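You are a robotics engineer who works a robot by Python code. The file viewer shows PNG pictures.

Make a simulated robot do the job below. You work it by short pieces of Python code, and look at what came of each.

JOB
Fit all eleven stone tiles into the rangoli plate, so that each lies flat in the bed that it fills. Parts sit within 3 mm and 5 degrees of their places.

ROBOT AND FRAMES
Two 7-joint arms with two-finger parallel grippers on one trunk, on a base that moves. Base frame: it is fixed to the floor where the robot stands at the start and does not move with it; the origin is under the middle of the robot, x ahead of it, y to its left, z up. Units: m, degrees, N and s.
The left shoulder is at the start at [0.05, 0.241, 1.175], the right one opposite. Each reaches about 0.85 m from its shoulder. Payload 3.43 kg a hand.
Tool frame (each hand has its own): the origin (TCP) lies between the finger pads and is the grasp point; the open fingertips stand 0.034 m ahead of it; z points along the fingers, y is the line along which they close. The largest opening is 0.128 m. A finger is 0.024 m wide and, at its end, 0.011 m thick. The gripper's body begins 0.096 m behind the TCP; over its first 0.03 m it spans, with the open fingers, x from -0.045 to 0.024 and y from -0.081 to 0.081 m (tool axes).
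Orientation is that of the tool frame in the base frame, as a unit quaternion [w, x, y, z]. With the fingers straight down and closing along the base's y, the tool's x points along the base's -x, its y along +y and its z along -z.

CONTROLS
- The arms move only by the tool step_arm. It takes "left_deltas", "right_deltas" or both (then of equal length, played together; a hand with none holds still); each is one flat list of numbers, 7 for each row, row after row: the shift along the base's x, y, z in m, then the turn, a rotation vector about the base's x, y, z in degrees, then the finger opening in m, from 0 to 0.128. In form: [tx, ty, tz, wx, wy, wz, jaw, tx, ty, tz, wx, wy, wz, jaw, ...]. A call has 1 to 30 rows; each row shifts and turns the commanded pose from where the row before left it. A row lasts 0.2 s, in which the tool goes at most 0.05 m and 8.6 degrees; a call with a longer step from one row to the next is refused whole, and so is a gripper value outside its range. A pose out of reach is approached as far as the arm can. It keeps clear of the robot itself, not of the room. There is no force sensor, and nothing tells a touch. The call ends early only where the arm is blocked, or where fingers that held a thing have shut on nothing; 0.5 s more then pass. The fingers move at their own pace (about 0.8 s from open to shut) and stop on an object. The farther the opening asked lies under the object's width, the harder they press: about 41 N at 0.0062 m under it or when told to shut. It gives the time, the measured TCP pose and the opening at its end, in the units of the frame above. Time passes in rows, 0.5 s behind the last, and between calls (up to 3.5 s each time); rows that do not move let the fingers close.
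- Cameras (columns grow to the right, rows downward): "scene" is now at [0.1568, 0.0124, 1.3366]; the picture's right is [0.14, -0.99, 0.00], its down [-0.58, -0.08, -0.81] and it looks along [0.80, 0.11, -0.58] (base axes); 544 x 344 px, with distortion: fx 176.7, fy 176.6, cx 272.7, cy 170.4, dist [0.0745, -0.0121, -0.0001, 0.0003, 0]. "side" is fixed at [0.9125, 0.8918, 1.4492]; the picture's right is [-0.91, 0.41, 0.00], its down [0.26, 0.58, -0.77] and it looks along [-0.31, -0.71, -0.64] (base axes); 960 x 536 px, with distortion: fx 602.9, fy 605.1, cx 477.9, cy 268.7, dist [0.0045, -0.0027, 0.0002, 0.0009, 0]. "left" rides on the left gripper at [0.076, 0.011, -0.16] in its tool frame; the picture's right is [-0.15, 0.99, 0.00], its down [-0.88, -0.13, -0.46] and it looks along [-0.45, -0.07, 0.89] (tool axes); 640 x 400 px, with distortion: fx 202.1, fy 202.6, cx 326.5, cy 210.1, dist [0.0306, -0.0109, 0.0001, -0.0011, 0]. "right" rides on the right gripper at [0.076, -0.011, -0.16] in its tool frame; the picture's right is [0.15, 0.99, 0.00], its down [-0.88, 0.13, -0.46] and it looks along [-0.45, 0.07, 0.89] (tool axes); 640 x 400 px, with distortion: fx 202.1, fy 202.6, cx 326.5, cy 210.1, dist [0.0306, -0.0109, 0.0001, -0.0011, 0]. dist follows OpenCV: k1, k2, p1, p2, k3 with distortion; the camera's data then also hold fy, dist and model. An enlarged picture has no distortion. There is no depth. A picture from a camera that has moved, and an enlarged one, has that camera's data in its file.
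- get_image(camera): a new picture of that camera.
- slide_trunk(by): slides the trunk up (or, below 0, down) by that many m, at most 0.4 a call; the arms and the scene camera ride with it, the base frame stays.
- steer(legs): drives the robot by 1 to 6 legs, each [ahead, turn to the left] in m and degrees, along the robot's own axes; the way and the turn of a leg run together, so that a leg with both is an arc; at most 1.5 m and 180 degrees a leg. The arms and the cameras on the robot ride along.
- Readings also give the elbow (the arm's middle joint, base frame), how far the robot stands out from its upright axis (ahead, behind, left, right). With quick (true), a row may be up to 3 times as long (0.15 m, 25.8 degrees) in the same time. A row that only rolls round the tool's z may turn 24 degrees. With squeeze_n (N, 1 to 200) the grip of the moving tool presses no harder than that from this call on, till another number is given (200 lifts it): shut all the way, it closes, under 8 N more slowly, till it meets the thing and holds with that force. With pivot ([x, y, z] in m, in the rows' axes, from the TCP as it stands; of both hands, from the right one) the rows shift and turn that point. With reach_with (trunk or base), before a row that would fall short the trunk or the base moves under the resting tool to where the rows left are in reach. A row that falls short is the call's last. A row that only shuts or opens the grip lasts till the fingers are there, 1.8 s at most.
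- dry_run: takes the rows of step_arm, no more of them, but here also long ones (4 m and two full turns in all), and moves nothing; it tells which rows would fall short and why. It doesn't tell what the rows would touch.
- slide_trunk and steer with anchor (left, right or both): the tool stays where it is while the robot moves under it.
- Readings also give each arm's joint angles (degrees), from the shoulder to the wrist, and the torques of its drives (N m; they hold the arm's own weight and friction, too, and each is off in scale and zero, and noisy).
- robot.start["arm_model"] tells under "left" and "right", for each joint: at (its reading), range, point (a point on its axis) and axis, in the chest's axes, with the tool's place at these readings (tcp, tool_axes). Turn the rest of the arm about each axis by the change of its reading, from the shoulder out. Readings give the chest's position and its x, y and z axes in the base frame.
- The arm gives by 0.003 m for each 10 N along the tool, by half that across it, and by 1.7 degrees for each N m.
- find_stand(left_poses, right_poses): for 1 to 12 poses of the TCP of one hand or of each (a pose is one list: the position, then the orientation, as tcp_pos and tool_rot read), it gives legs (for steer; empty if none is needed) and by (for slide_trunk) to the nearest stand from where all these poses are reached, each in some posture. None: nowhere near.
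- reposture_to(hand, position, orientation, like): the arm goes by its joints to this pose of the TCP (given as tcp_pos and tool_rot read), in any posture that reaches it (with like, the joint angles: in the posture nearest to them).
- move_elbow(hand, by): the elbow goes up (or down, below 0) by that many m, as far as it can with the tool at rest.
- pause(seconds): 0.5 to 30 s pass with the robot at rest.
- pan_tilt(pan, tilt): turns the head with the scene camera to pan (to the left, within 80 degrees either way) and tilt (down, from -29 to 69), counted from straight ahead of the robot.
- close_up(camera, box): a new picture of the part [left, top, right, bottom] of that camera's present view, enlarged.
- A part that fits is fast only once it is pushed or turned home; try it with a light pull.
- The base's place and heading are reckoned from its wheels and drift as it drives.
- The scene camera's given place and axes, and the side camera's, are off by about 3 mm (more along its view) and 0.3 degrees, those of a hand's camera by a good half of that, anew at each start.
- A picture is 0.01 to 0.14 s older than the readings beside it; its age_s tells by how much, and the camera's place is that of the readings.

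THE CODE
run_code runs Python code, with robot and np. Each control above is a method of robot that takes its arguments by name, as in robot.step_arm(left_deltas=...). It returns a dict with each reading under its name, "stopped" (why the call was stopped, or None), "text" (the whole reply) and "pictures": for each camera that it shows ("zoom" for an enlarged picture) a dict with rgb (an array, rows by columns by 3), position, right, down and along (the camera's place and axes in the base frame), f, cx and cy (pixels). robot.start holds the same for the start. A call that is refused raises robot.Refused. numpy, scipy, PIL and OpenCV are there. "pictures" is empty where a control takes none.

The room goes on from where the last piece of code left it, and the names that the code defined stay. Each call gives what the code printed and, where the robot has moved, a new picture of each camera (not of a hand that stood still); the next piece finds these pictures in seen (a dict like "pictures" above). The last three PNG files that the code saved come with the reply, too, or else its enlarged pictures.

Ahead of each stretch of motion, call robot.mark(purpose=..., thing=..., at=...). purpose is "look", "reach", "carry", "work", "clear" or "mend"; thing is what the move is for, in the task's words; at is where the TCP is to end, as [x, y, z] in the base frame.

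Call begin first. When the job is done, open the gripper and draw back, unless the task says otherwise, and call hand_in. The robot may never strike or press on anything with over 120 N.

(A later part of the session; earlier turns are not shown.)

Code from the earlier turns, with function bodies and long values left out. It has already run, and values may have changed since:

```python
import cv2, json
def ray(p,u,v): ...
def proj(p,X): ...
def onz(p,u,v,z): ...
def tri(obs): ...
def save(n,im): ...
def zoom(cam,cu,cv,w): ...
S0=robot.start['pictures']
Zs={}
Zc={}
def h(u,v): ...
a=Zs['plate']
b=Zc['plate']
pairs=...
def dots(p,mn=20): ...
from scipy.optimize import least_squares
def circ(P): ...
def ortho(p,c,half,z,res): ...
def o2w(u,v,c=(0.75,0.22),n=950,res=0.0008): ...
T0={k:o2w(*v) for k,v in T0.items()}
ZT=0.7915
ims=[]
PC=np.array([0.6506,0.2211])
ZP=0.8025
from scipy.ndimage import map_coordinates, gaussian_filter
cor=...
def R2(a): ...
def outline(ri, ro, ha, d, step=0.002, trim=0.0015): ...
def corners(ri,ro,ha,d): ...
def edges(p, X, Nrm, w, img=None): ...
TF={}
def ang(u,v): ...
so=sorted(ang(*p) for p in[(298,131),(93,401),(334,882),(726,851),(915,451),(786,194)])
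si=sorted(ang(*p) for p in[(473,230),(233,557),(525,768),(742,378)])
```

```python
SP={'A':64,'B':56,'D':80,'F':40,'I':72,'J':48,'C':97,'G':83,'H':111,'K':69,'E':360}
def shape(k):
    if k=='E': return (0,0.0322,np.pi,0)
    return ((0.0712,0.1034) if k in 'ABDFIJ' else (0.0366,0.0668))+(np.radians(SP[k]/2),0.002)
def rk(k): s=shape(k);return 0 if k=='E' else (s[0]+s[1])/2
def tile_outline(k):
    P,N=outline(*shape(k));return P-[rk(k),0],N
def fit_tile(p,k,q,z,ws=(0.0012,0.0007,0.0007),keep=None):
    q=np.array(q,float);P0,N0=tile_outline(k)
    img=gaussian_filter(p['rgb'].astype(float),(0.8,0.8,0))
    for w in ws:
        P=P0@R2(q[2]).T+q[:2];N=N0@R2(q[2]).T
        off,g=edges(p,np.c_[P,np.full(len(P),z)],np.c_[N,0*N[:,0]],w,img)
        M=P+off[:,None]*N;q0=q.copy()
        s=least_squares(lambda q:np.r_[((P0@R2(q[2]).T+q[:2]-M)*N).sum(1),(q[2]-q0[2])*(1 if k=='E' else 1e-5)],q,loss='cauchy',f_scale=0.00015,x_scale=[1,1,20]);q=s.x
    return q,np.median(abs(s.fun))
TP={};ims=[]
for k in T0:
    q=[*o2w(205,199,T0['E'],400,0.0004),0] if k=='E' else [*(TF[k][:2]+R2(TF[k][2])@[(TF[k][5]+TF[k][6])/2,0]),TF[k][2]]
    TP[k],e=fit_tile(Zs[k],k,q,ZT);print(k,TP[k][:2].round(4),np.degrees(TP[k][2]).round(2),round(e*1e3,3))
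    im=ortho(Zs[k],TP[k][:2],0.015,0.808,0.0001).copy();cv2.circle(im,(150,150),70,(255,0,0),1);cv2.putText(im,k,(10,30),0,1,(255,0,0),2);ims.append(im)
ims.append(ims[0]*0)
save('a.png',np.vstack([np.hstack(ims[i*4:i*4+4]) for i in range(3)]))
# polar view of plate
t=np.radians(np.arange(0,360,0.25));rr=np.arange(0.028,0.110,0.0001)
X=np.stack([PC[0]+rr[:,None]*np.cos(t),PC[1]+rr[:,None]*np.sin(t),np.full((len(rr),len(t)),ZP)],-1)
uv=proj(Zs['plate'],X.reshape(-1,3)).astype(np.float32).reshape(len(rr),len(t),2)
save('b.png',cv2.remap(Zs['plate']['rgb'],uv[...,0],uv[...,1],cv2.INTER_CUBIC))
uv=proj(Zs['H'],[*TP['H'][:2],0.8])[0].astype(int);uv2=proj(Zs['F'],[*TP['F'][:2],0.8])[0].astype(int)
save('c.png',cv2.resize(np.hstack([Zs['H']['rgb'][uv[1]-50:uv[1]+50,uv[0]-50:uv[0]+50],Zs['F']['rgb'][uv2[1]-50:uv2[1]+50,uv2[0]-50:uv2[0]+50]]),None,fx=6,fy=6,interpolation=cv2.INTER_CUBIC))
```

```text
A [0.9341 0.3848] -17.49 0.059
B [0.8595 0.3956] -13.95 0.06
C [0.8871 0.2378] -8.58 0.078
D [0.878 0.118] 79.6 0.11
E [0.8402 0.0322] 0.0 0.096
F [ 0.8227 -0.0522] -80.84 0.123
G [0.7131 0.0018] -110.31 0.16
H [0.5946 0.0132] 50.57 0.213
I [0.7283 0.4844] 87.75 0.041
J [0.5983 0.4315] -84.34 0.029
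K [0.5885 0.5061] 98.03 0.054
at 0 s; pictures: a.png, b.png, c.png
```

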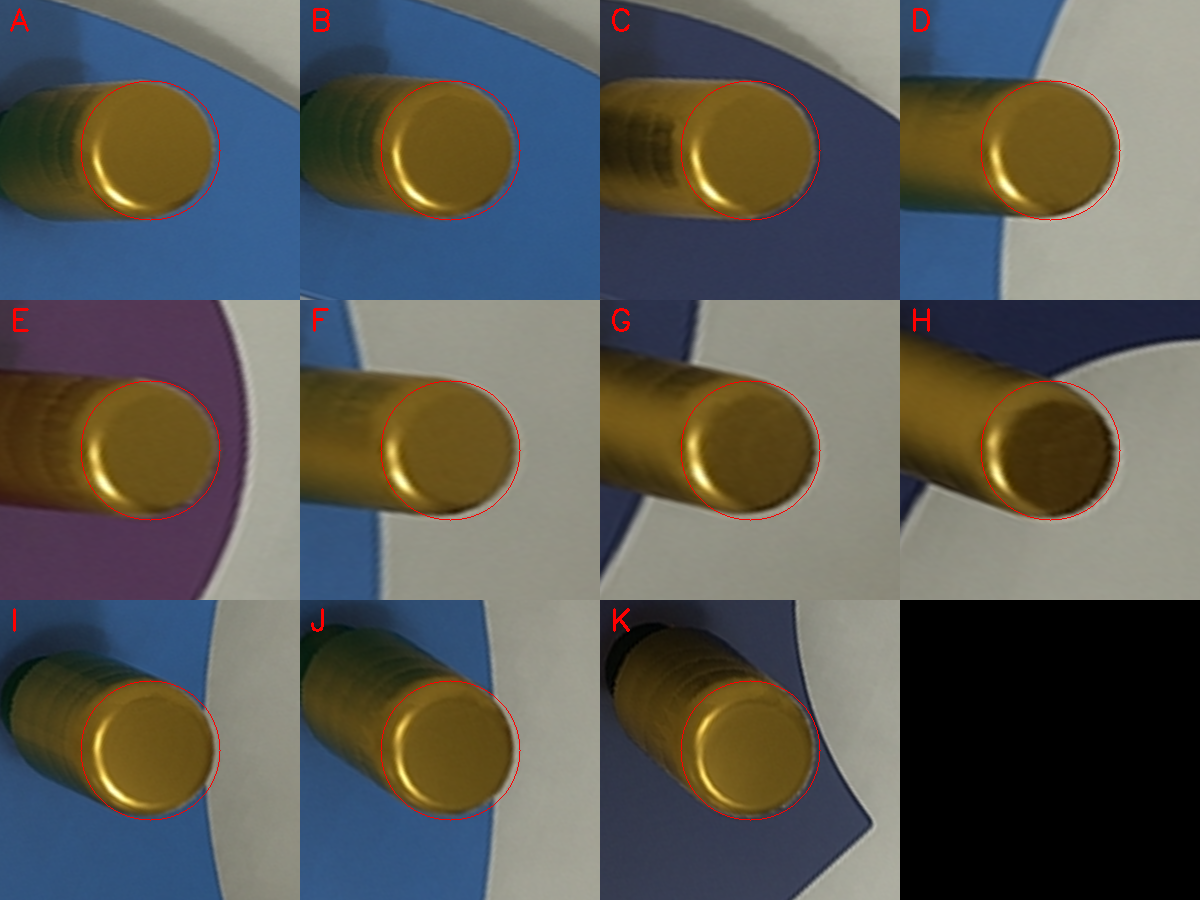

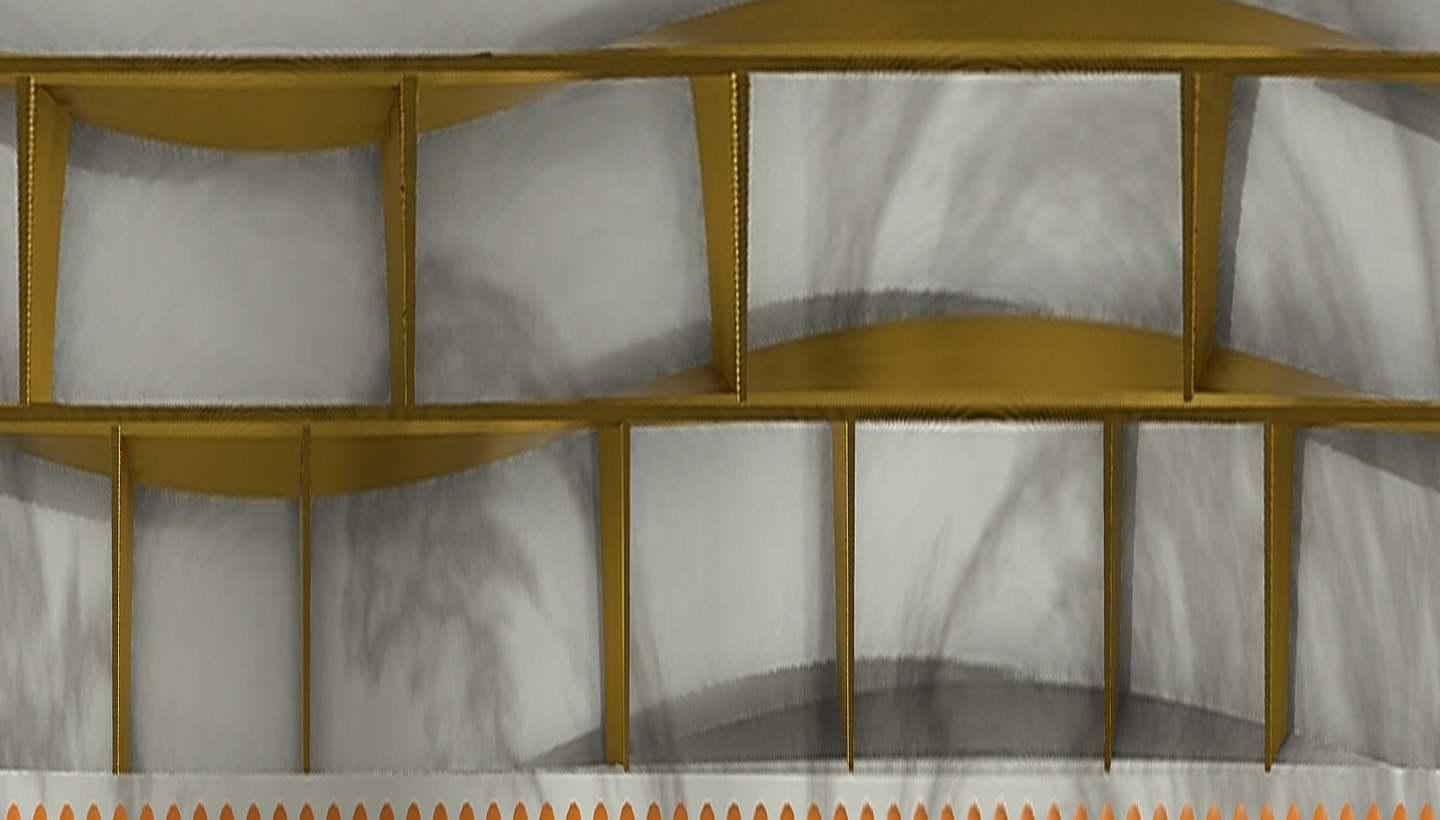

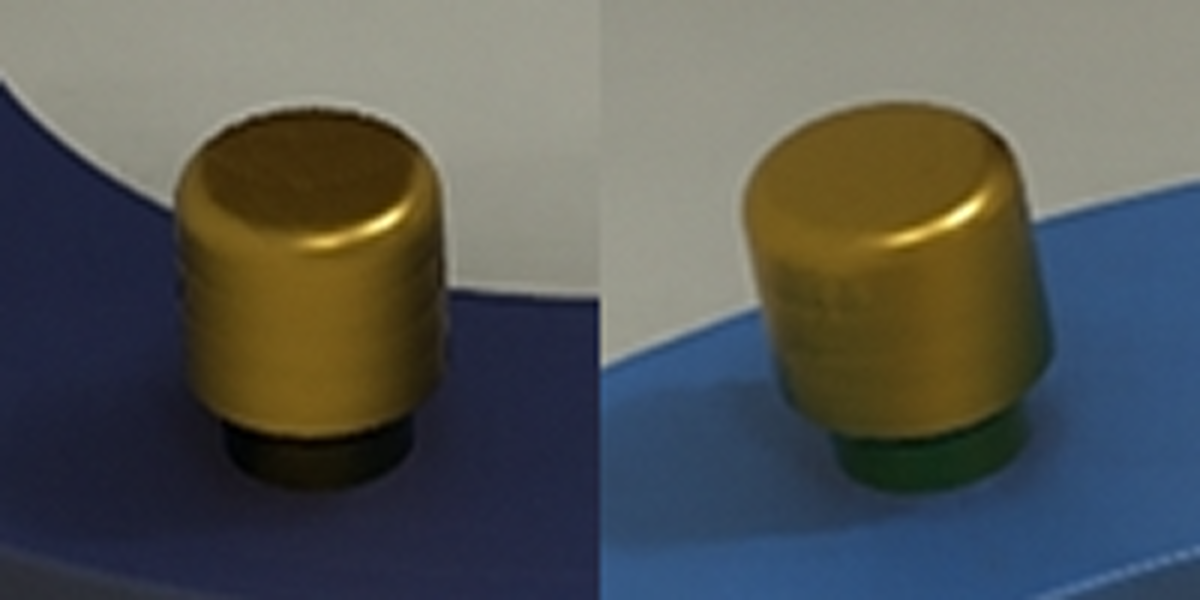

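```python
z1=robot.close_up(camera='side',box=[540,0,860,460])['pictures']['zoom']
z2=robot.close_up(camera='left',box=[0,0,320,200])['pictures']['zoom']
z3=robot.close_up(camera='scene',box=[130,140,450,343])['pictures']['zoom']
save('a.png',z1['rgb']);save('b.png',cv2.resize(z2['rgb'],None,fx=2,fy=2));save('c.png',cv2.resize(z3['rgb'],None,fx=2,fy=2))
print([onz(S0['side'],*p,0.7835).round(3) for p in[(637,443),(478,188),(244,230),(262,535)]])
```

```text
[array([0.54 , 0.557, 0.784]), array([ 0.478, -0.085,  0.784]), array([ 0.941, -0.129,  0.784]), array([0.999, 0.486, 0.784])]
at 0 s; pictures: a.png, b.png, c.png
```

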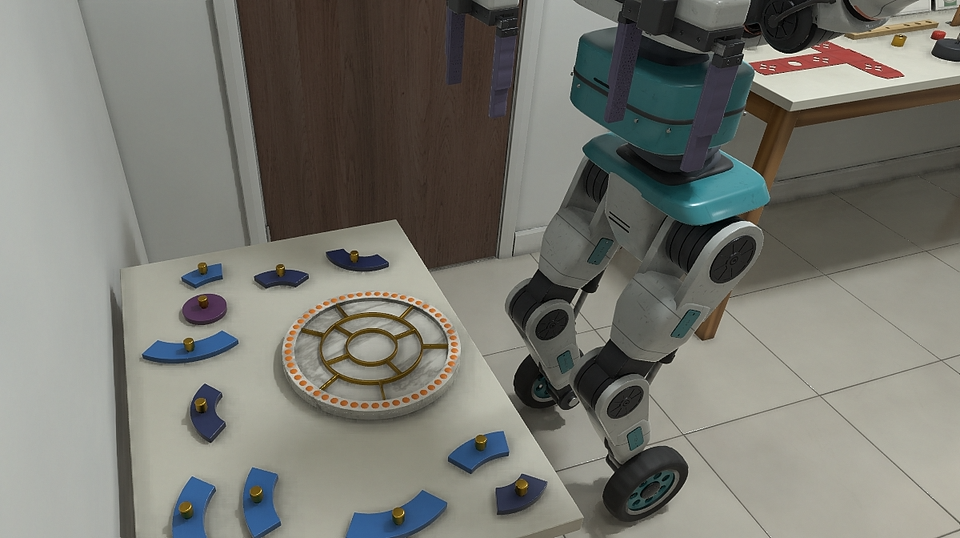

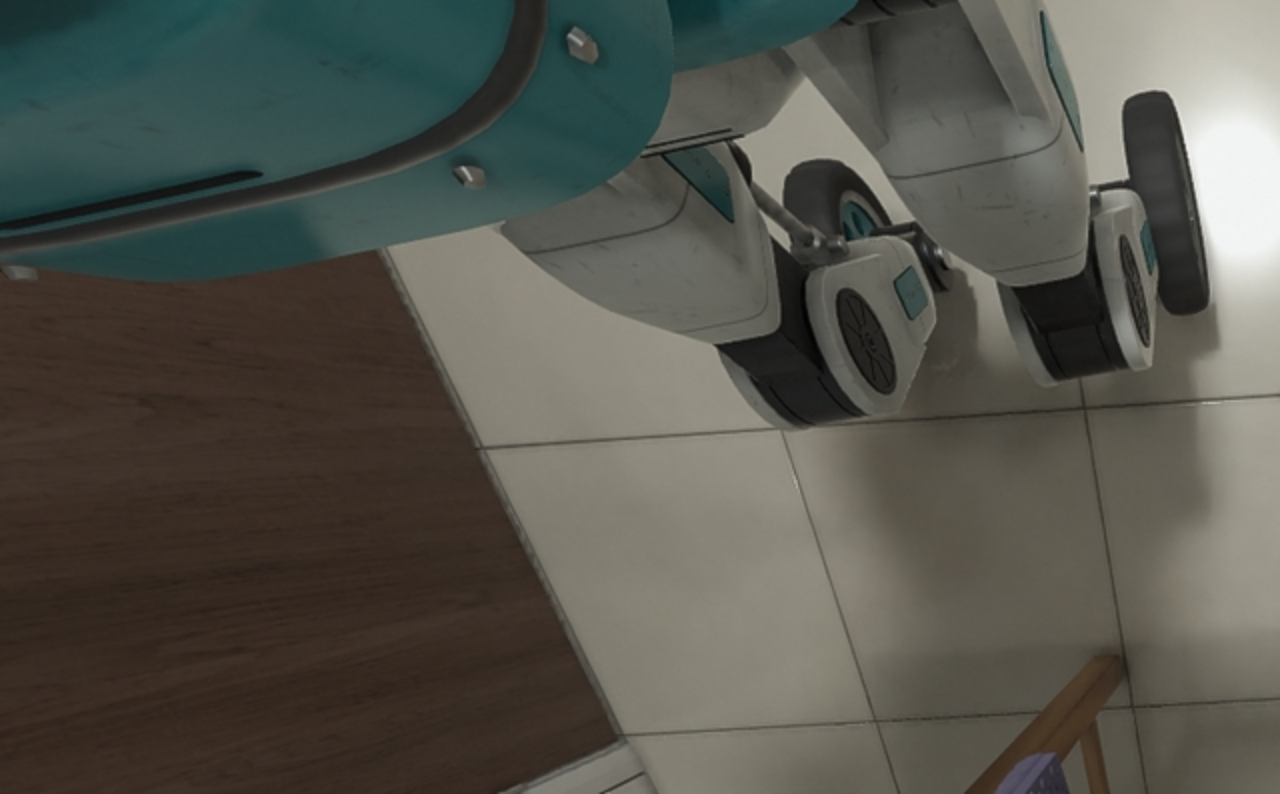

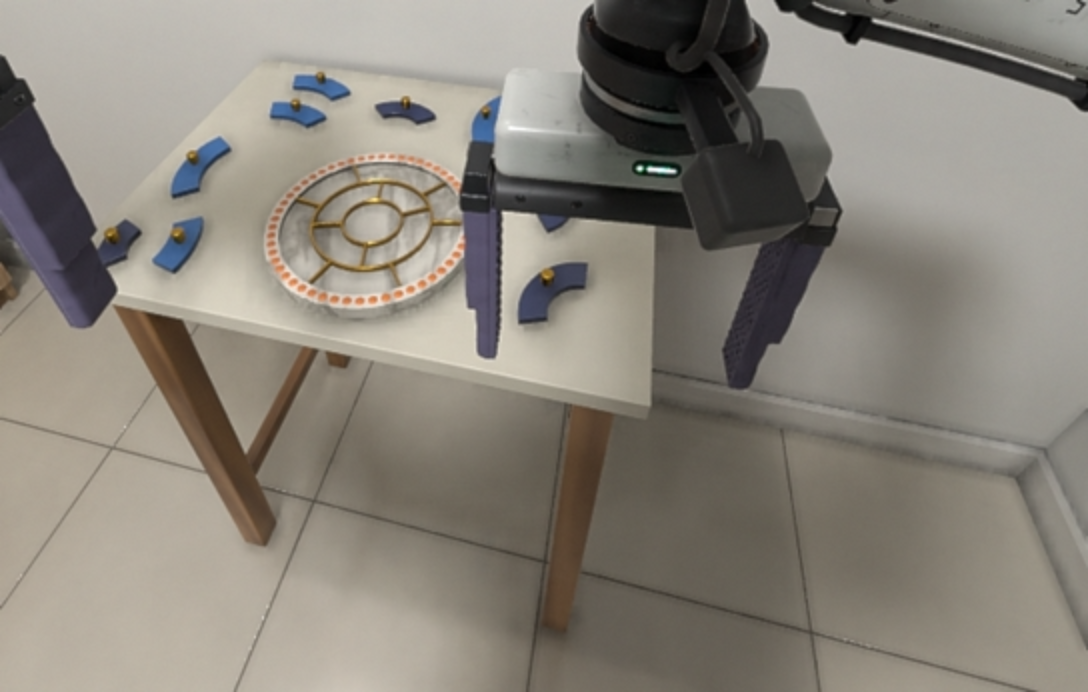

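```python
TH=np.radians(-5.45)
O=np.array([0.509,0.236])
def tf(p): return (R2(-TH)@(np.array(p[:2])-O)).round(3)
for n,p in dict(sk1=(660,405),sk2=(1015,475),legL=(262,545),legL2=(276,524),legR=(543,628),legB=(348,365)).items():
    X=onz(z3,*h(*p),0);print(n,X.round(3),tf(X))
print('knee L hub',tri([(z1,625,402),(z2,*h(1135,290))]))
print('knee R hub',tri([(z1,551,324),(z2,*h(868,341))]))
print('bolt1',tri([(z1,638,128),(z2,*h(580,44))]))
print('bolt2',tri([(z1,604,111),(z2,*h(468,176))]))
print('bolt3',tri([(z1,574,75),(z2,*h(18,272))]))
print('vent',tri([(z1,629,232),(z2,*h(745,136))]))
print('thigh patch',tri([(z1,686,324),(z2,*h(1062,80))]))
def ony(p,u,v,y):
    o,d=ray(p,u,v);return (o+d*(y-o[1])/d[1]).round(3)
print('hip hub',ony(z1,732,258,0.2),'plate front L',ony(z1,680,222,0.17),'plate front R',ony(z1,584,150,-0.17),'mid',ony(z1,620,178,0))
for k in TP: print(k,tf(TP[k]))
print(tf(PC),tf([0.941,-0.129]))
from scipy.spatial.transform import Rotation as Ro
AM=robot.start['arm_model']
def fk(side,q,full=False):
    m=AM[side];R=np.eye(3);t=np.zeros(3);pts=[];axs=[]
    for i in range(7):
        a=np.array(m['axis'][i]);a=a/np.linalg.norm(a);p=np.array(m['point'][i])
        pts.append(R@p+t);axs.append(R@a)
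        Ri=cv2.Rodrigues(a*np.radians(q[i]-m['at'][i]))[0]
        t=R@(p-Ri@p)+t;R=R@Ri
    P=R@np.array(m['tcp'])+t;Rt=R@np.array(m['tool_axes']).T
    return (P,Rt,np.array(pts),np.array(axs)) if full else (P,Rt)
for s in('left','right'):
    for e in (2,15,30,45,144):
        q=list(AM[s]['at']);q[3]=e;P,Rt,pts,axs=fk(s,q,True);print(s,e,np.linalg.norm(pts[5]-pts[1]).round(3))
print(fk('left',[0]*7,True))
```

```text
sk1 [ 0.943 -0.253  0.   ] [ 0.478 -0.445]
sk2 [ 0.894 -0.947  0.   ] [ 0.496 -1.142]
legL [0.566 0.497 0.   ] [0.031 0.265]
legL2 [0.602 0.486 0.   ] [0.069 0.258]
legR [ 0.516 -0.027  0.   ] [ 0.032 -0.261]
legB [0.939 0.457 0.   ] [0.407 0.261]
knee L hub (array([0.0990841 , 0.18282235, 0.41605838]), [0.002274461670165699, 0.0022744616701656233])
knee R hub (array([ 0.10300941, -0.07382163,  0.42231148]), [0.0012155420896021345, 0.0012155420896020166])
bolt1 (array([0.12371929, 0.10139615, 0.96100041]), [0.018567085679438423, 0.01856708567943841])
bolt2 (array([0.14841324, 0.04770546, 0.96676137]), [0.022370964759238315, 0.02237096475923829])
bolt3 (array([ 0.14885519, -0.06660672,  0.99094976]), [0.007883852986766486, 0.007883852986766216])
vent (array([0.0514985, 0.0342691, 0.717776 ]), [0.0034717151172274723, 0.0034717151172274914])
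thigh patch (array([0.01183307, 0.19049691, 0.59581848]), [0.003037864449482493, 0.0030378644494824343])
hip hub [-0.04   0.2    0.736] plate front L [0.078 0.17  0.823] plate front R [ 0.018 -0.17   0.785] mid [ 0.066 -0.     0.817]
A [0.409 0.189]
B [0.334 0.192]
C [0.376 0.038]
D [ 0.379 -0.082]
E [ 0.349 -0.171]
F [ 0.34  -0.257]
G [ 0.225 -0.214]
H [ 0.106 -0.214]
I [0.195 0.268]
J [0.07  0.203]
K [0.054 0.276]
[ 0.142 -0.001] [ 0.465 -0.322]
left 2 0.611
left 15 0.61
left 30 0.6
left 45 0.579
left 144 0.227
right 2 0.611
right 15 0.61
right 30 0.6
right 45 0.579
right 144 0.227
(array([ 0.05005978,  0.24121743, -0.84607235]), array([[-1.00000007e+00, -5.27641927e-05,  2.40810004e-04],
       [-5.27780331e-05,  1.00000008e+00,  2.56639925e-05],
       [-2.40851377e-04,  2.55712886e-05, -9.99999996e-01]]), array([[ 0.05      ,  0.1768    ,  0.        ],
       [ 0.05      ,  0.2412    ,  0.        ],
       [ 0.05000185,  0.24119774, -0.09296225],
       [ 0.06999264,  0.24117959, -0.30998789],
       [ 0.05003832,  0.24120051, -0.4060252 ],
       [ 0.05007086,  0.24120484, -0.61007232],
       [ 0.05007998,  0.24119467, -0.66507232]]), array([[ 0.00000000e+00, -1.00000000e+00,  0.00000000e+00],
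       [ 9.99999999e-01,  0.00000000e+00,  4.47615240e-05],
       [-2.65010636e-05,  9.88831094e-05,  9.99999995e-01],
       [ 1.86347411e-05, -1.00000000e+00,  2.49191359e-05],
       [-1.61099700e-04, -3.82081057e-05,  9.99999986e-01],
       [ 8.48272433e-05, -9.99999996e-01, -1.49833668e-05],
       [-2.40809998e-04, -2.56639919e-05,  9.99999971e-01]]))
at 0 s; pictures: none, as the robot has not moved
```

```python
BA={'J':52.8,'D':116.8,'B':184.8,'A':244.8,'F':296.8,'I':352.8,'C':54.15,'G':144.15,'H':241.15,'K':331.15,'E':0}
def wrap(a): return (a+180)%360-180
BP={k:np.r_[PC+R2(np.radians(a))@[rk(k),0],np.radians(a)] for k,a in BA.items()}
DR={k:wrap(BA[k]-np.degrees(TP[k][2])) for k in BA};print(DR)
def dry(side,wps,cur,show=True):
    rows=[];c=np.array(cur,float)
    for w in wps:
        w=np.array(w,float);d=w-c;rows+=[*d[:3],0,0,d[3],0.03];c=w
    r=robot.dry_run(**{side+'_deltas':[float(x) for x in rows]})
    return r
def seq(plan,d,y):
    W=[]
    for k,ps in plan:
        a=tf(TP[k])-[-d,y];b=tf(BP[k])-[-d,y]
        W+=[[*a,0.87,ps],[*a,0.828,ps],[*a,0.875,ps],[*b,0.875,ps+DR[k]],[*b,0.84,ps+DR[k]]]
    return W
L0=[*robot.start['left_tcp_pos'],0];R0=[*robot.start['right_tcp_pos'],0]
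for d in (0.19,0.21,0.23):
    print(d,'L',dry('left',seq([('C',0),('I',70),('A',20)],d,0),L0)['text'])
    print(d,'L',dry('left',seq([('J',0),('K',125),('B',105)],d,0),L0)['text'])
    print(d,'R',dry('right',seq([('E',0),('F',0),('D',0),('G',15),('H',35)],d,0),R0)['text'])
```

```text
{'J': np.float64(137.14249550410943), 'D': np.float64(37.19763073284733), 'B': np.float64(-161.25110029010085), 'A': np.float64(-97.7136017436203), 'F': np.float64(17.640354879077904), 'I': np.float64(-94.95226134370205), 'C': np.float64(62.73168632344564), 'G': np.float64(-105.54111423620697), 'H': np.float64(-169.41618095135766), 'K': np.float64(-126.87823287189582), 'E': np.float64(-7.275957614183426e-11)}
0.19 L left hand would fall short: row 1, 2, 3, 4, 5, 6, 9, 10, 11, 12, 13, 14, 15 (row 1: joint 1, 2 at its end (1 is at the shoulder); short by 0.182 m and 0.0 degrees; another posture of the arm reaches the last pose; with reach_with the robot looks for a place from which the rows are in reach)
0.19 L left hand would fall short: row 1, 3, 4, 5, 6, 7, 8, 9, 10, 11, 12, 13, 14, 15 (row 1: joint 4 at its end (1 is at the shoulder); short by 0.067 m and 0.0 degrees; another posture of the arm reaches the last pose; with reach_with the robot looks for a place from which the rows are in reach)
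0.19 R every row is in reach
0.21 L left hand would fall short: row 1, 2, 3, 4, 5, 6, 9, 10, 11, 12, 13, 14, 15 (row 1: joint 1, 2 at its end (1 is at the shoulder); short by 0.194 m and 0.0 degrees; another posture of the arm reaches the last pose; with reach_with the robot looks for a place from which the rows are in reach)
0.21 L left hand would fall short: row 4, 5, 6, 8, 9, 10, 11, 12, 13, 14, 15 (row 4: joint 1, 2 at its end (1 is at the shoulder); short by 0.093 m and 72.0 degrees; another posture of the arm reaches the last pose; with reach_with the robot looks for a place from which the rows are in reach)
0.21 R every row is in reach
0.23 L left hand would fall short: row 1, 2, 3, 4, 5, 6, 9, 10, 11, 12, 13, 14, 15 (row 1: joint 1, 2 at its end (1 is at the shoulder); short by 0.205 m and 0.0 degrees; no clear posture reaches the last pose from here; it does with the base 0.1 m ahead and 0.0 to the left; it does with the tool turned by [13.0, -8.0, 0.0] degrees about the base axes; with reach_with the robot looks for a place from which the rows are in reach)
0.23 L left hand would fall short: row 4, 5, 6, 9, 10, 11, 12, 13, 14, 15 (row 4: joint 1, 2 at its end (1 is at the shoulder); short by 0.098 m and 77.0 degrees; another posture of the arm reaches the last pose; with reach_with the robot looks for a place from which the rows are in reach)
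0.23 R every row is in reach
at 0 s; pictures: scene, side
```

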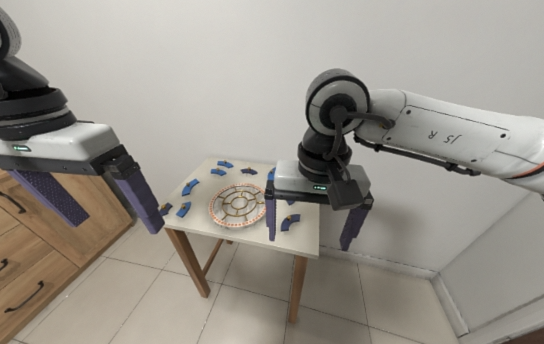

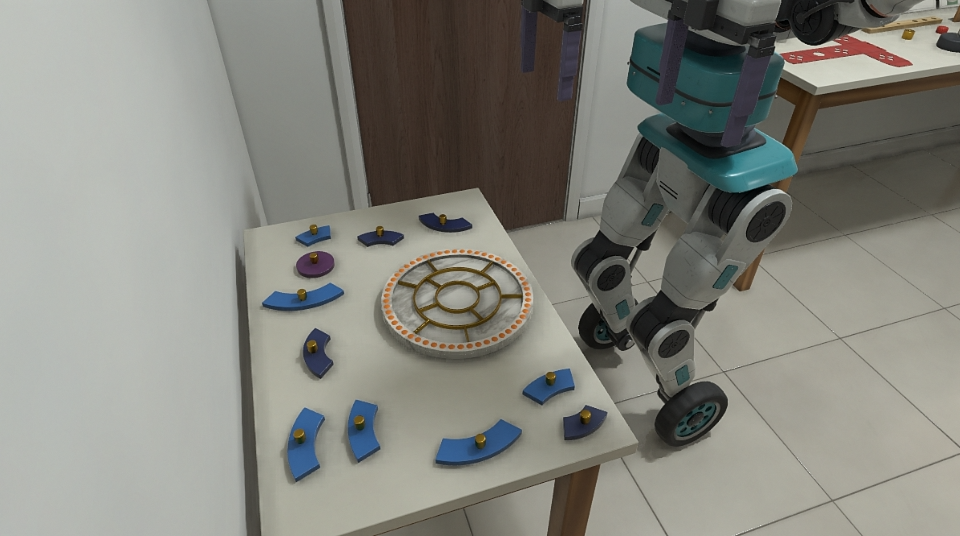

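```python
def mir(W): return [[w[0],-w[1],w[2],-w[3]] for w in W]
for d,y in ((0.18,0),(0.2,0),(0.22,0),(0.2,0.02),(0.2,-0.02)):
    print(d,y,'L',dry('right',mir(seq([('C',0),('I',60),('A',15)],d,y)),R0)['text'])
    print(d,y,'L',dry('right',mir(seq([('J',-30),('K',107),('B',85)],d,y)),R0)['text'])
    print(d,y,'R',dry('right',seq([('E',0),('F',0),('D',0),('G',15),('H',35)],d,y),R0)['text'])
for ps in (-5,0,5,10):
    print(ps,dry('right',mir(seq([('A',ps)],0.2,0)),R0)['text'])
z4=robot.close_up(camera='side',box=[500,0,800,150])['pictures']['zoom']
z5=robot.close_up(camera='left',box=[0,200,200,380])['pictures']['zoom']
z6=robot.close_up(camera='side',box=[200,380,360,535])['pictures']['zoom']
```

```text
0.18 0 L every row is in reach
0.18 0 L right hand would fall short: row 1, 3, 4, 6, 7, 8, 9 (row 1: joint 4 at its end (1 is at the shoulder); short by 0.035 m and 4.0 degrees; another posture of the arm reaches the last pose; with reach_with the robot looks for a place from which the rows are in reach)
0.18 0 R every row is in reach
0.2 0 L every row is in reach
0.2 0 L right hand would fall short: row 6, 8, 9 (row 6: joint 4 at its end (1 is at the shoulder); short by 0.022 m and 0.0 degrees; another posture of the arm reaches the last pose; with reach_with the robot looks for a place from which the rows are in reach)
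0.2 0 R every row is in reach
0.22 0 L every row is in reach
0.22 0 L every row is in reach
0.22 0 R every row is in reach
0.2 0.02 L every row is in reach
0.2 0.02 L right hand would fall short: row 6, 8, 9 (row 6: joint 4 at its end (1 is at the shoulder); short by 0.024 m and 0.0 degrees; another posture of the arm reaches the last pose; with reach_with the robot looks for a place from which the rows are in reach)
0.2 0.02 R every row is in reach
0.2 -0.02 L every row is in reach
0.2 -0.02 L right hand would fall short: row 6, 8 (row 6: joint 4 at its end (1 is at the shoulder); short by 0.013 m and 0.0 degrees; another posture of the arm reaches the last pose; with reach_with the robot looks for a place from which the rows are in reach)
0.2 -0.02 R every row is in reach
-5 right hand would fall short: row 4, 5 (row 4: joint 7 at its end (1 is at the shoulder); short by 0.053 m and 14.0 degrees; another posture of the arm reaches the last pose; with reach_with the robot looks for a place from which the rows are in reach)
0 right hand would fall short: row 5 (row 5: joint 7 at its end (1 is at the shoulder); short by 0.025 m and 1.0 degrees; another posture of the arm reaches the last pose; with reach_with the robot looks for a place from which the rows are in reach)
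5 every row is in reach
10 every row is in reach
at 0 s; pictures: scene, side, 053_zoom.png, 054_zoom.png, 055_zoom.png
```

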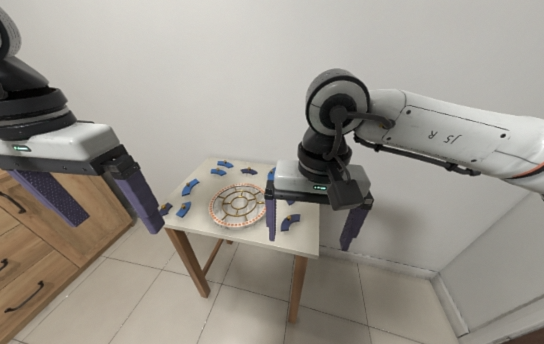

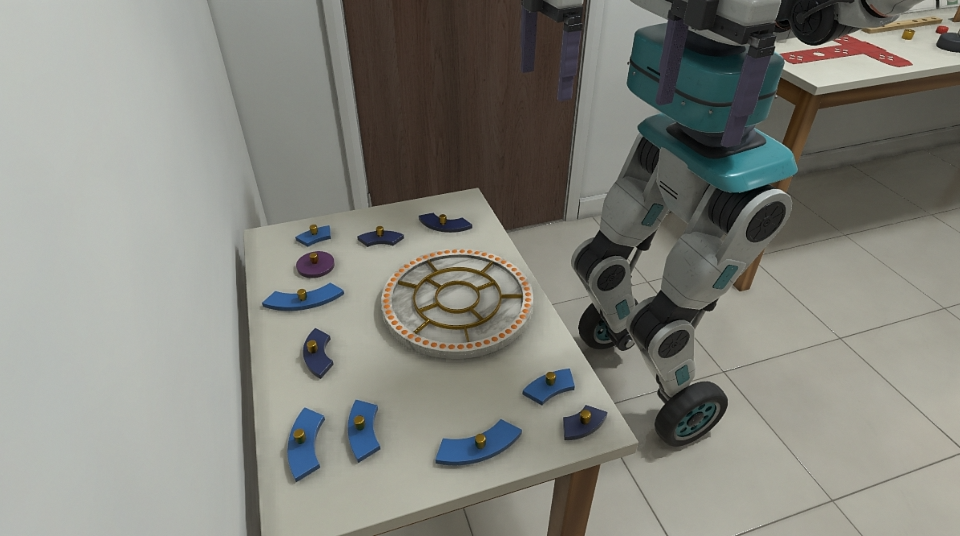

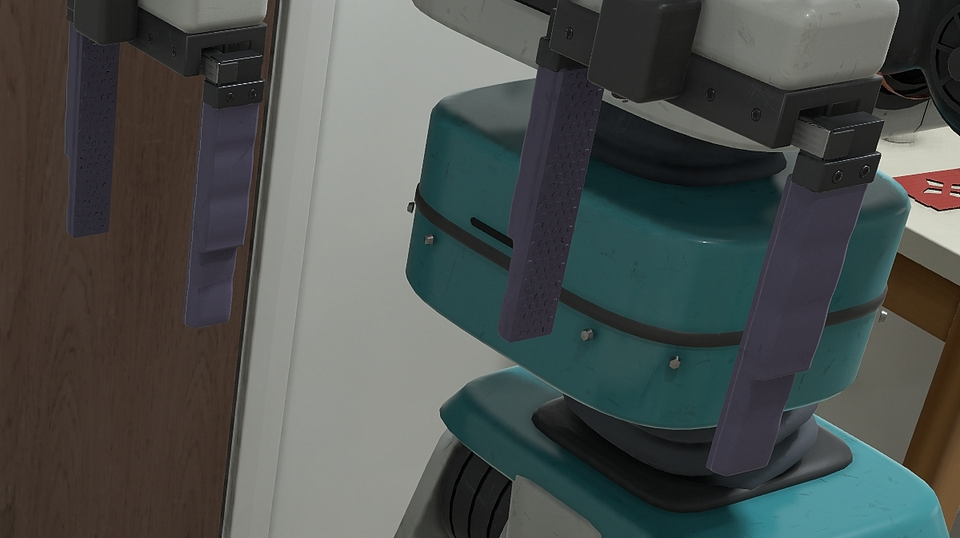

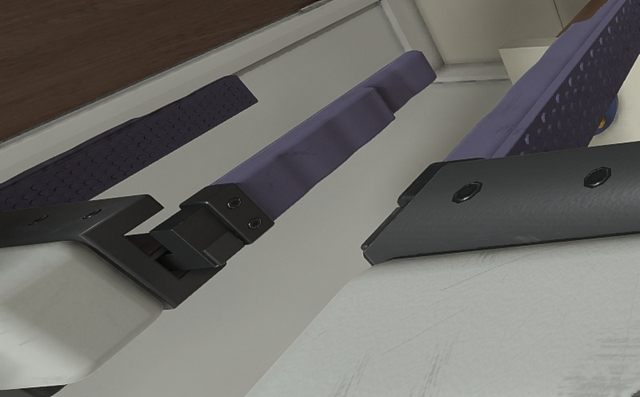

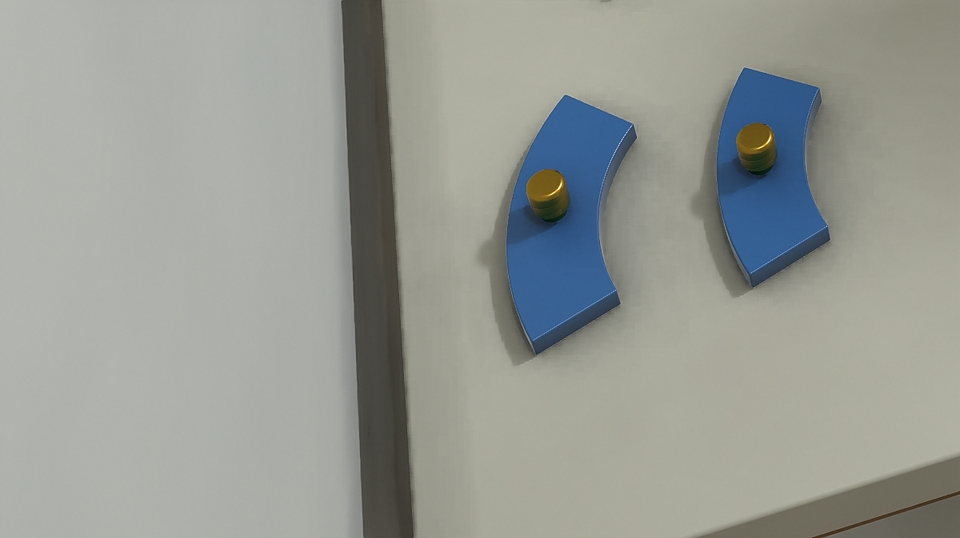

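```python
goal=O+R2(TH)@[-0.215,0]
def run(legs,p=(0.002,0.0008,np.radians(-0.3))):
    x,y,t=p
    for s,a in legs:
        a=np.radians(a);c=s*np.sinc(a/2/np.pi);x+=c*np.cos(t+a/2);y+=c*np.sin(t+a/2);t+=a
    return np.array([x,y,t])
mk=lambda q:[[0.12,q[0]],[q[1],np.degrees(TH)+0.15-q[0]]]
s=least_squares(lambda q:run(mk(q))[:2]-goal,[70,0.3]);legs=[[float(a),float(b)] for a,b in mk(s.x)];print(goal,legs,run(legs))
hand_end=goal+R2(TH)@[0.3718,-0.031]
robot.mark(purpose='reach',thing='stone tiles',at=[float(hand_end[0]),float(hand_end[1]),1.041])
r=robot.steer(legs=legs);print(r['text'])
robot.mark(purpose='look',thing='rangoli plate',at=[float(x) for x in r['right_tcp_pos']])
r=robot.pan_tilt(pan=0,tilt=62);print(r['text'])
```

```text
[0.29497192 0.25642007] [[0.12, 86.62599359479611], [0.3124526121714954, -91.92599359479611]] [ 0.29497192  0.25642007 -0.09773844]
time: 8.0
left_tcp_pos: [0.6453, 0.5254, 1.104]
left_tool_rot: [0.0, 0.04, 0.999, 0.0]
left_opening: 0.128
left_joint angles: [-9.0, 122.6, 30.1, 123.7, -53.1, 86.5, -136.1]
left_joint torques: [6.32, 6.45, 3.93, -2.81, -0.04, 0.0, -0.02]
left_elbow: [0.435, 0.7385, 1.3468]
right_tcp_pos: [0.6691, 0.1909, 1.0412]
right_tool_rot: [0.0, 0.042, 0.999, 0.001]
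right_opening: 0.1282
right_joint angles: [94.8, 18.6, -76.2, 106.3, -81.1, 103.3, -90.5]
right_joint torques: [10.95, 0.29, 6.27, -0.74, 0.04, -0.02, -0.06]
right_elbow: [0.6243, -0.0946, 1.2045]
trunk travel left (down, up): [-0.346, 0.055]
robot x, y, heading: [0.2987, 0.247, -4.8]
stands out: [0.418, 0.28, 0.571, 0.38]
chest position: [0.3013, 0.2514, 1.1745]
chest axes: [[0.9967, -0.0812, 0.0002], [0.0812, 0.9967, -0.0001], [-0.0002, 0.0001, 1.0]]
head pan, tilt: [8.1, 35.8]
cut short: leg 2
time: 9.3
left_tcp_pos: [0.6458, 0.5251, 1.1039]
left_tool_rot: [0.0, 0.04, 0.999, 0.0]
left_opening: 0.128
left_joint angles: [-9.0, 122.6, 30.1, 123.7, -53.1, 86.5, -136.1]
left_joint torques: [5.52, 7.01, 3.93, -3.1, 0.04, 0.07, 0.02]
left_elbow: [0.435, 0.7385, 1.3468]
right_tcp_pos: [0.6694, 0.1908, 1.0411]
right_tool_rot: [0.0, 0.042, 0.999, 0.001]
right_opening: 0.1282
right_joint angles: [94.8, 18.6, -76.2, 106.3, -81.1, 103.3, -90.5]
right_joint torques: [10.47, 0.55, 6.32, -1.13, 0.07, -0.03, -0.08]
right_elbow: [0.6243, -0.0946, 1.2045]
trunk travel left (down, up): [-0.346, 0.055]
robot x, y, heading: [0.2989, 0.247, -4.8]
stands out: [0.418, 0.28, 0.571, 0.38]
chest position: [0.3017, 0.2513, 1.1745]
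chest axes: [[0.9967, -0.0815, 0.0], [0.0815, 0.9967, 0.0], [0.0, 0.0, 1.0]]
head pan, tilt: [-0.1, 62.0]
at 9 s; pictures: scene, right, left, side
```

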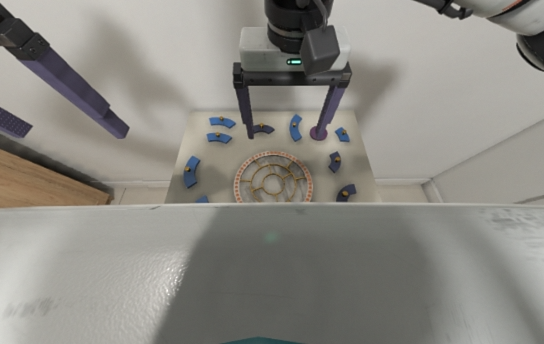

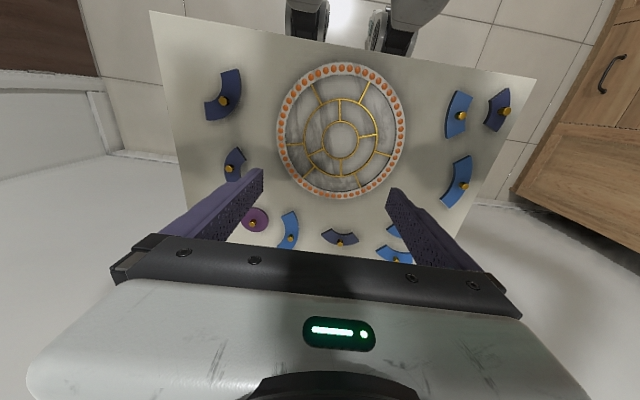

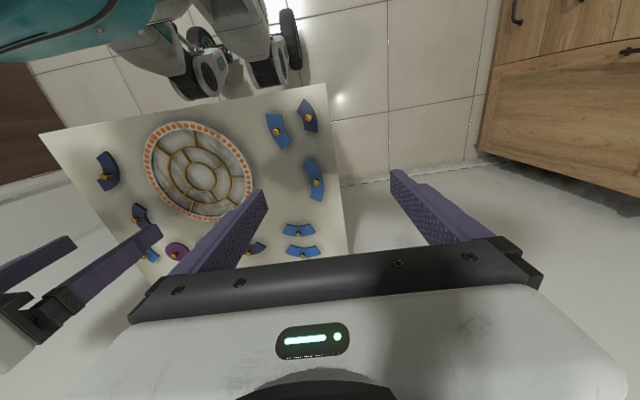

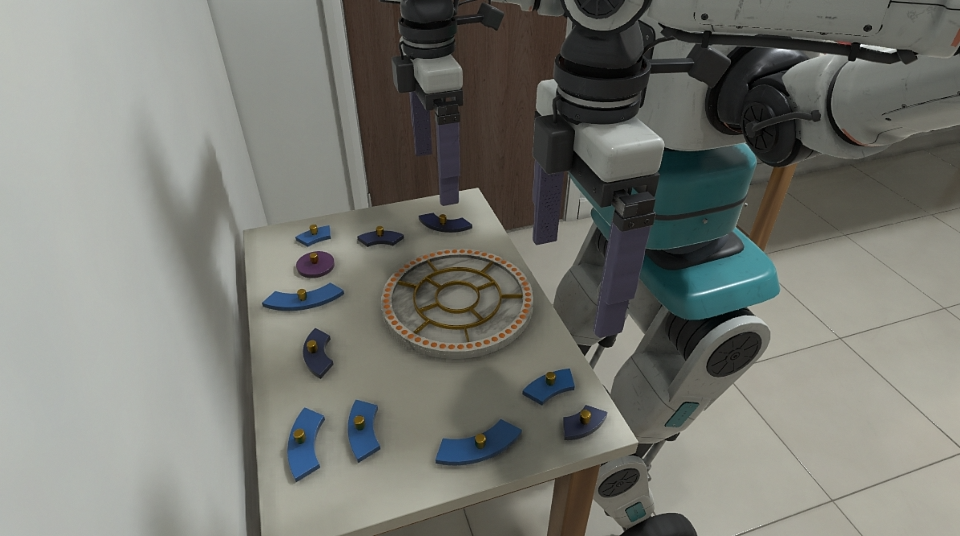

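```python
import time
last=r
t0=time.time();p=zoom('side',457,303,200);print('zoom time',time.time()-t0)
for pp in (Zs['plate'],p):
    D=dots(pp);P=np.array([onz(pp,*d,ZP) for d in D]);c,_=circ(P)
    a=np.arctan2(P[:,1]-c[1],P[:,0]-c[0]);ph=np.angle(np.exp(54j*a).mean())/54
    print(len(D),c,np.degrees(ph))
PC=c[:2];RD=c[2];PH=ph
DOT=np.array([[*(PC+R2(PH+i*2*np.pi/54)@[RD,0]),ZP] for i in range(54)])
BP={k:np.r_[PC+R2(np.radians(a))@[rk(k),0],np.radians(a)] for k,a in BA.items()}
S1=dict(seen)
def draw(p,X,col=(255,0,0),im=None,s=2):
    if im is None: im=cv2.resize(p['rgb'],None,fx=s,fy=s,interpolation=cv2.INTER_CUBIC)
    for u,v in (proj(p,X)+0.5)*s-0.5:
        if abs(u)<1e4 and abs(v)<1e4: cv2.circle(im,(int(round(u*16)),int(round(v*16))),16,col,-1,cv2.LINE_AA,4)
    return im
zr=zoom('right',342,130,250);zl=zoom('left',200,170,200);zc=zoom('scene',272,170,120)
save('a.png',draw(zr,DOT));save('b.png',draw(zl,DOT));save('c.png',draw(zc,DOT))
```

```text
zoom time 1.4311091899871826
54 [0.65063604 0.221139   0.11327708] 3.320606386969251
49 [0.65057146 0.22118309 0.11327931] 3.308151379670064
at 9 s; pictures: a.png, b.png, c.png
```

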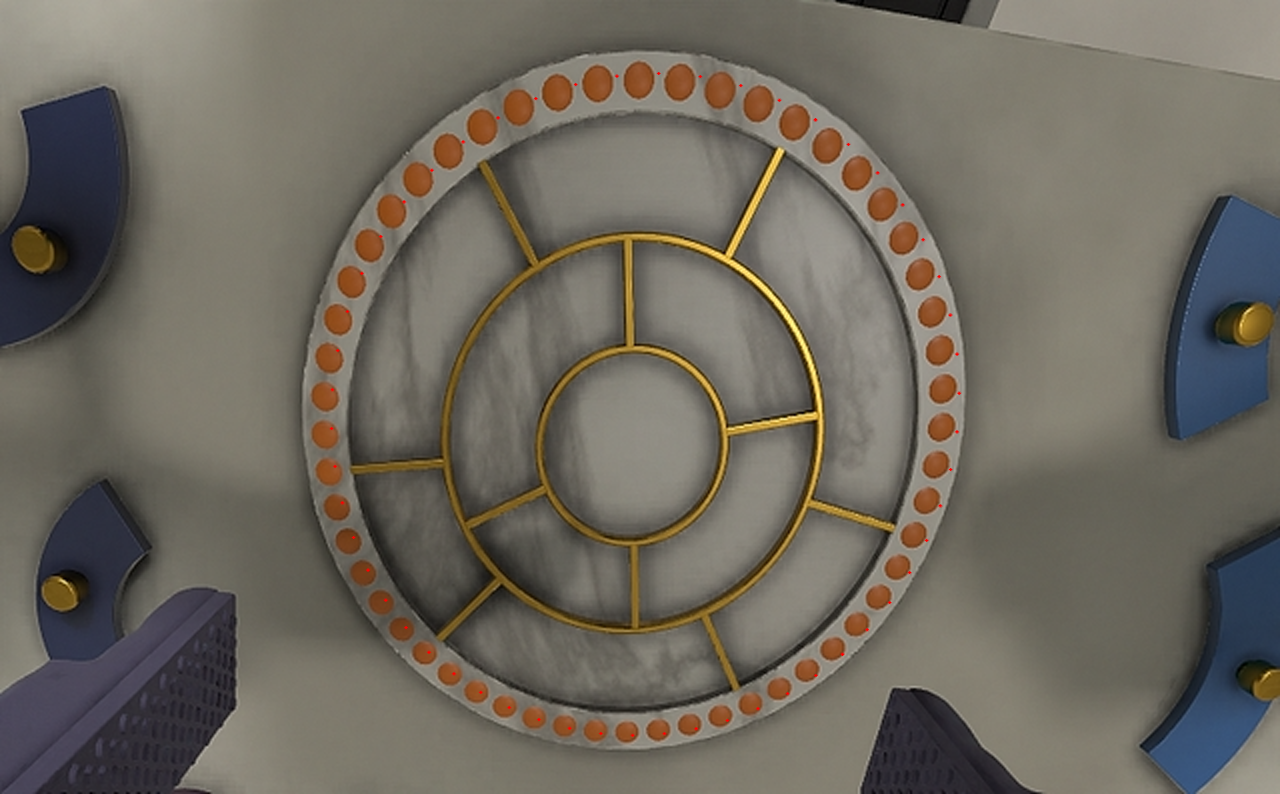

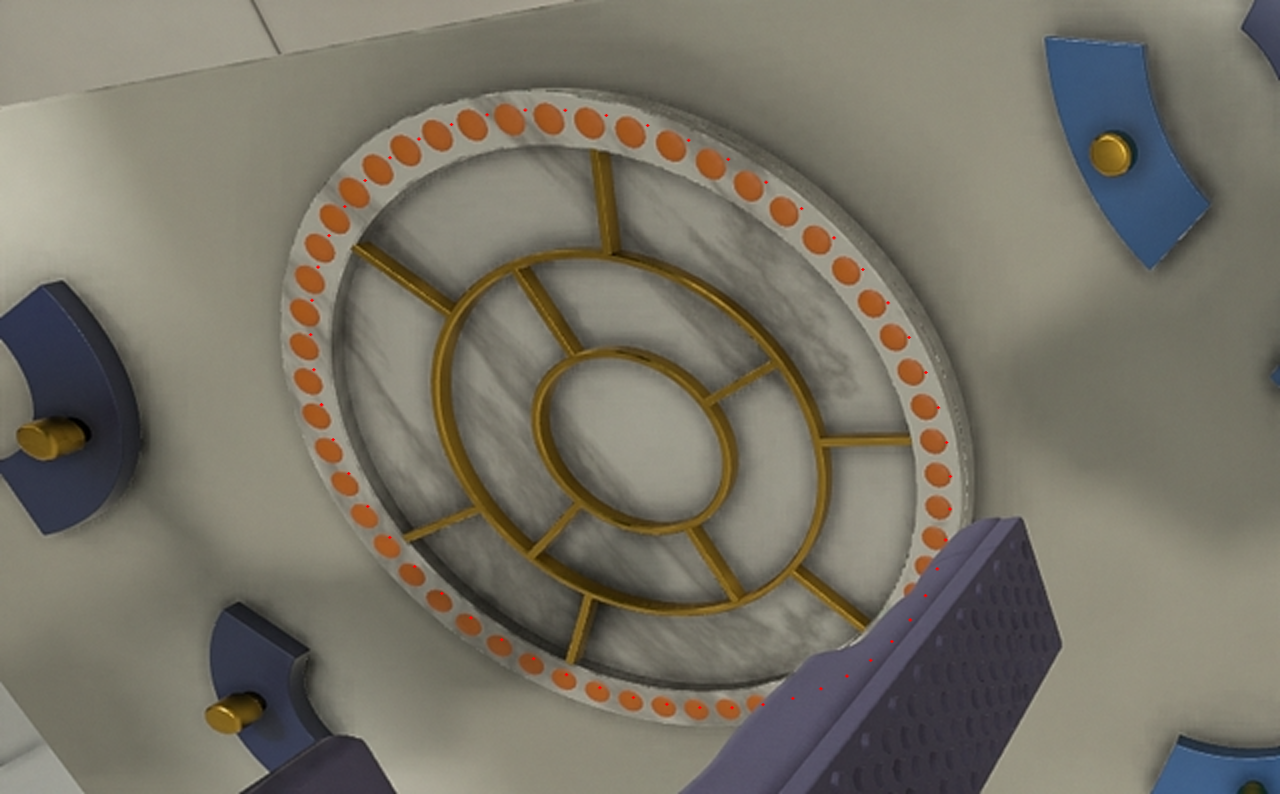

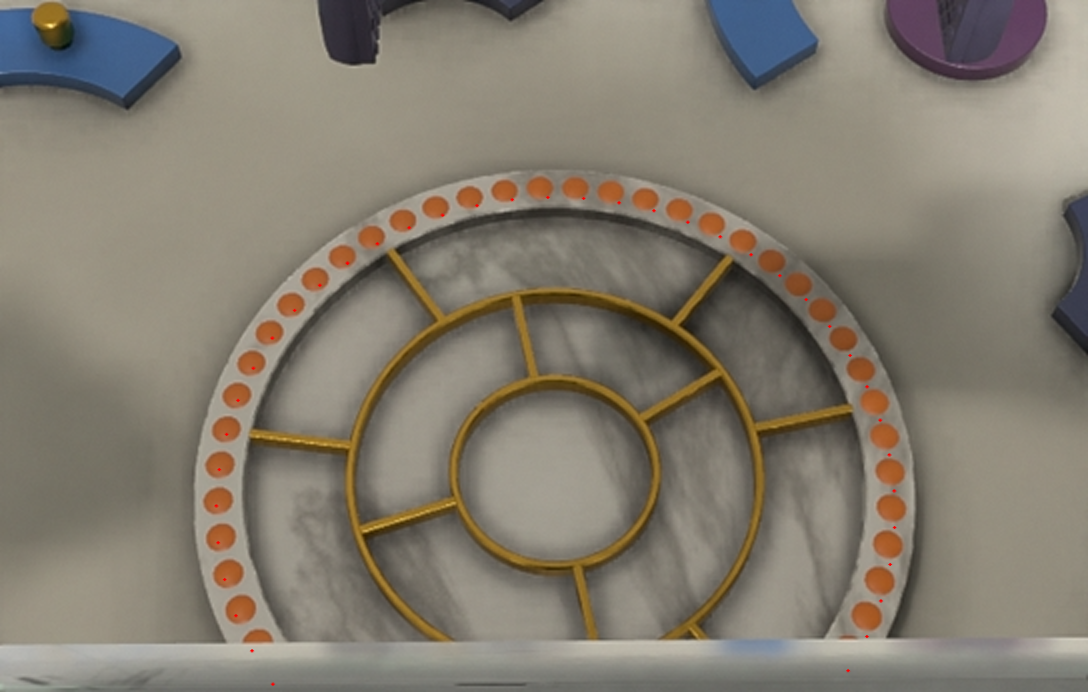

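```python
def quat2R(q): return Ro.from_quat([q[1],q[2],q[3],q[0]]).as_matrix()
def camR(p):
    R=np.array([p['right'],p['down'],p['along']]).T;U,_,V=np.linalg.svd(R);return U@V
def toolpose(r,s): return np.array(r[s+'_tcp_pos']),quat2R(r[s+'_tool_rot'])
print(last['right_tool_rot'],last['right_tcp_pos'])
for s in('left','right'):
  for rr,SS in((robot.start,S0),(last,S1)):
    P,R=toolpose(rr,s);print(s,(R.T@(SS[s]['position']-P)).round(4),(R.T@camR(SS[s])).T.round(4).tolist())
def tipc(op,sg,z=0.034): return np.array([[x,sg*(op/2+t),z] for x,t in((0.012,0),(-0.012,0),(-0.012,0.011),(0.012,0.011))])
FZ={};ims=[]
for s in('right','left'):
    P,R=toolpose(last,s)
    for sg in(-1,1):
        X=tipc(last[s+'_opening'],sg)@R.T+P;uv=proj(S1[s],X).mean(0)
        FZ[s,s,sg]=p=zoom(s,*uv,106);ims.append(draw(p,X,s=2)[150:650,390:890])
save('a.png',np.vstack([np.hstack(ims[:2]),np.hstack(ims[2:])]))
ims=[]
for s in('right','left'):
    P,R=toolpose(last,s)
    for sg in(-1,1):
        X=tipc(last[s+'_opening'],sg)@R.T+P;uv=proj(S1['side'],X).mean(0)
        FZ['side',s,sg]=p=zoom('side',*uv,160);ims.append(draw(p,X,s=2)[290:790,710:1210])
save('b.png',np.vstack([np.hstack(ims[:2]),np.hstack(ims[2:])]))
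```

```text
[0.0, 0.042, 0.999, 0.001] [0.6694, 0.1908, 1.0411]
left [ 0.0764  0.009  -0.1598] [[-0.1453, 0.9894, -0.0013], [-0.8805, -0.1299, -0.4558], [-0.4511, -0.065, 0.8901]]
left [ 0.0742  0.0103 -0.1588] [[-0.1486, 0.9889, 0.0025], [-0.8805, -0.1312, -0.4556], [-0.4502, -0.0699, 0.8902]]
right [ 0.0747 -0.0113 -0.1587] [[0.1477, 0.989, -0.0], [-0.8802, 0.1314, -0.456], [-0.451, 0.0674, 0.89]]
right [ 0.0744 -0.0098 -0.1591] [[0.1464, 0.9892, 0.0007], [-0.8805, 0.1307, -0.4557], [-0.4509, 0.0661, 0.8901]]
at 9 s; pictures: a.png, b.png
```

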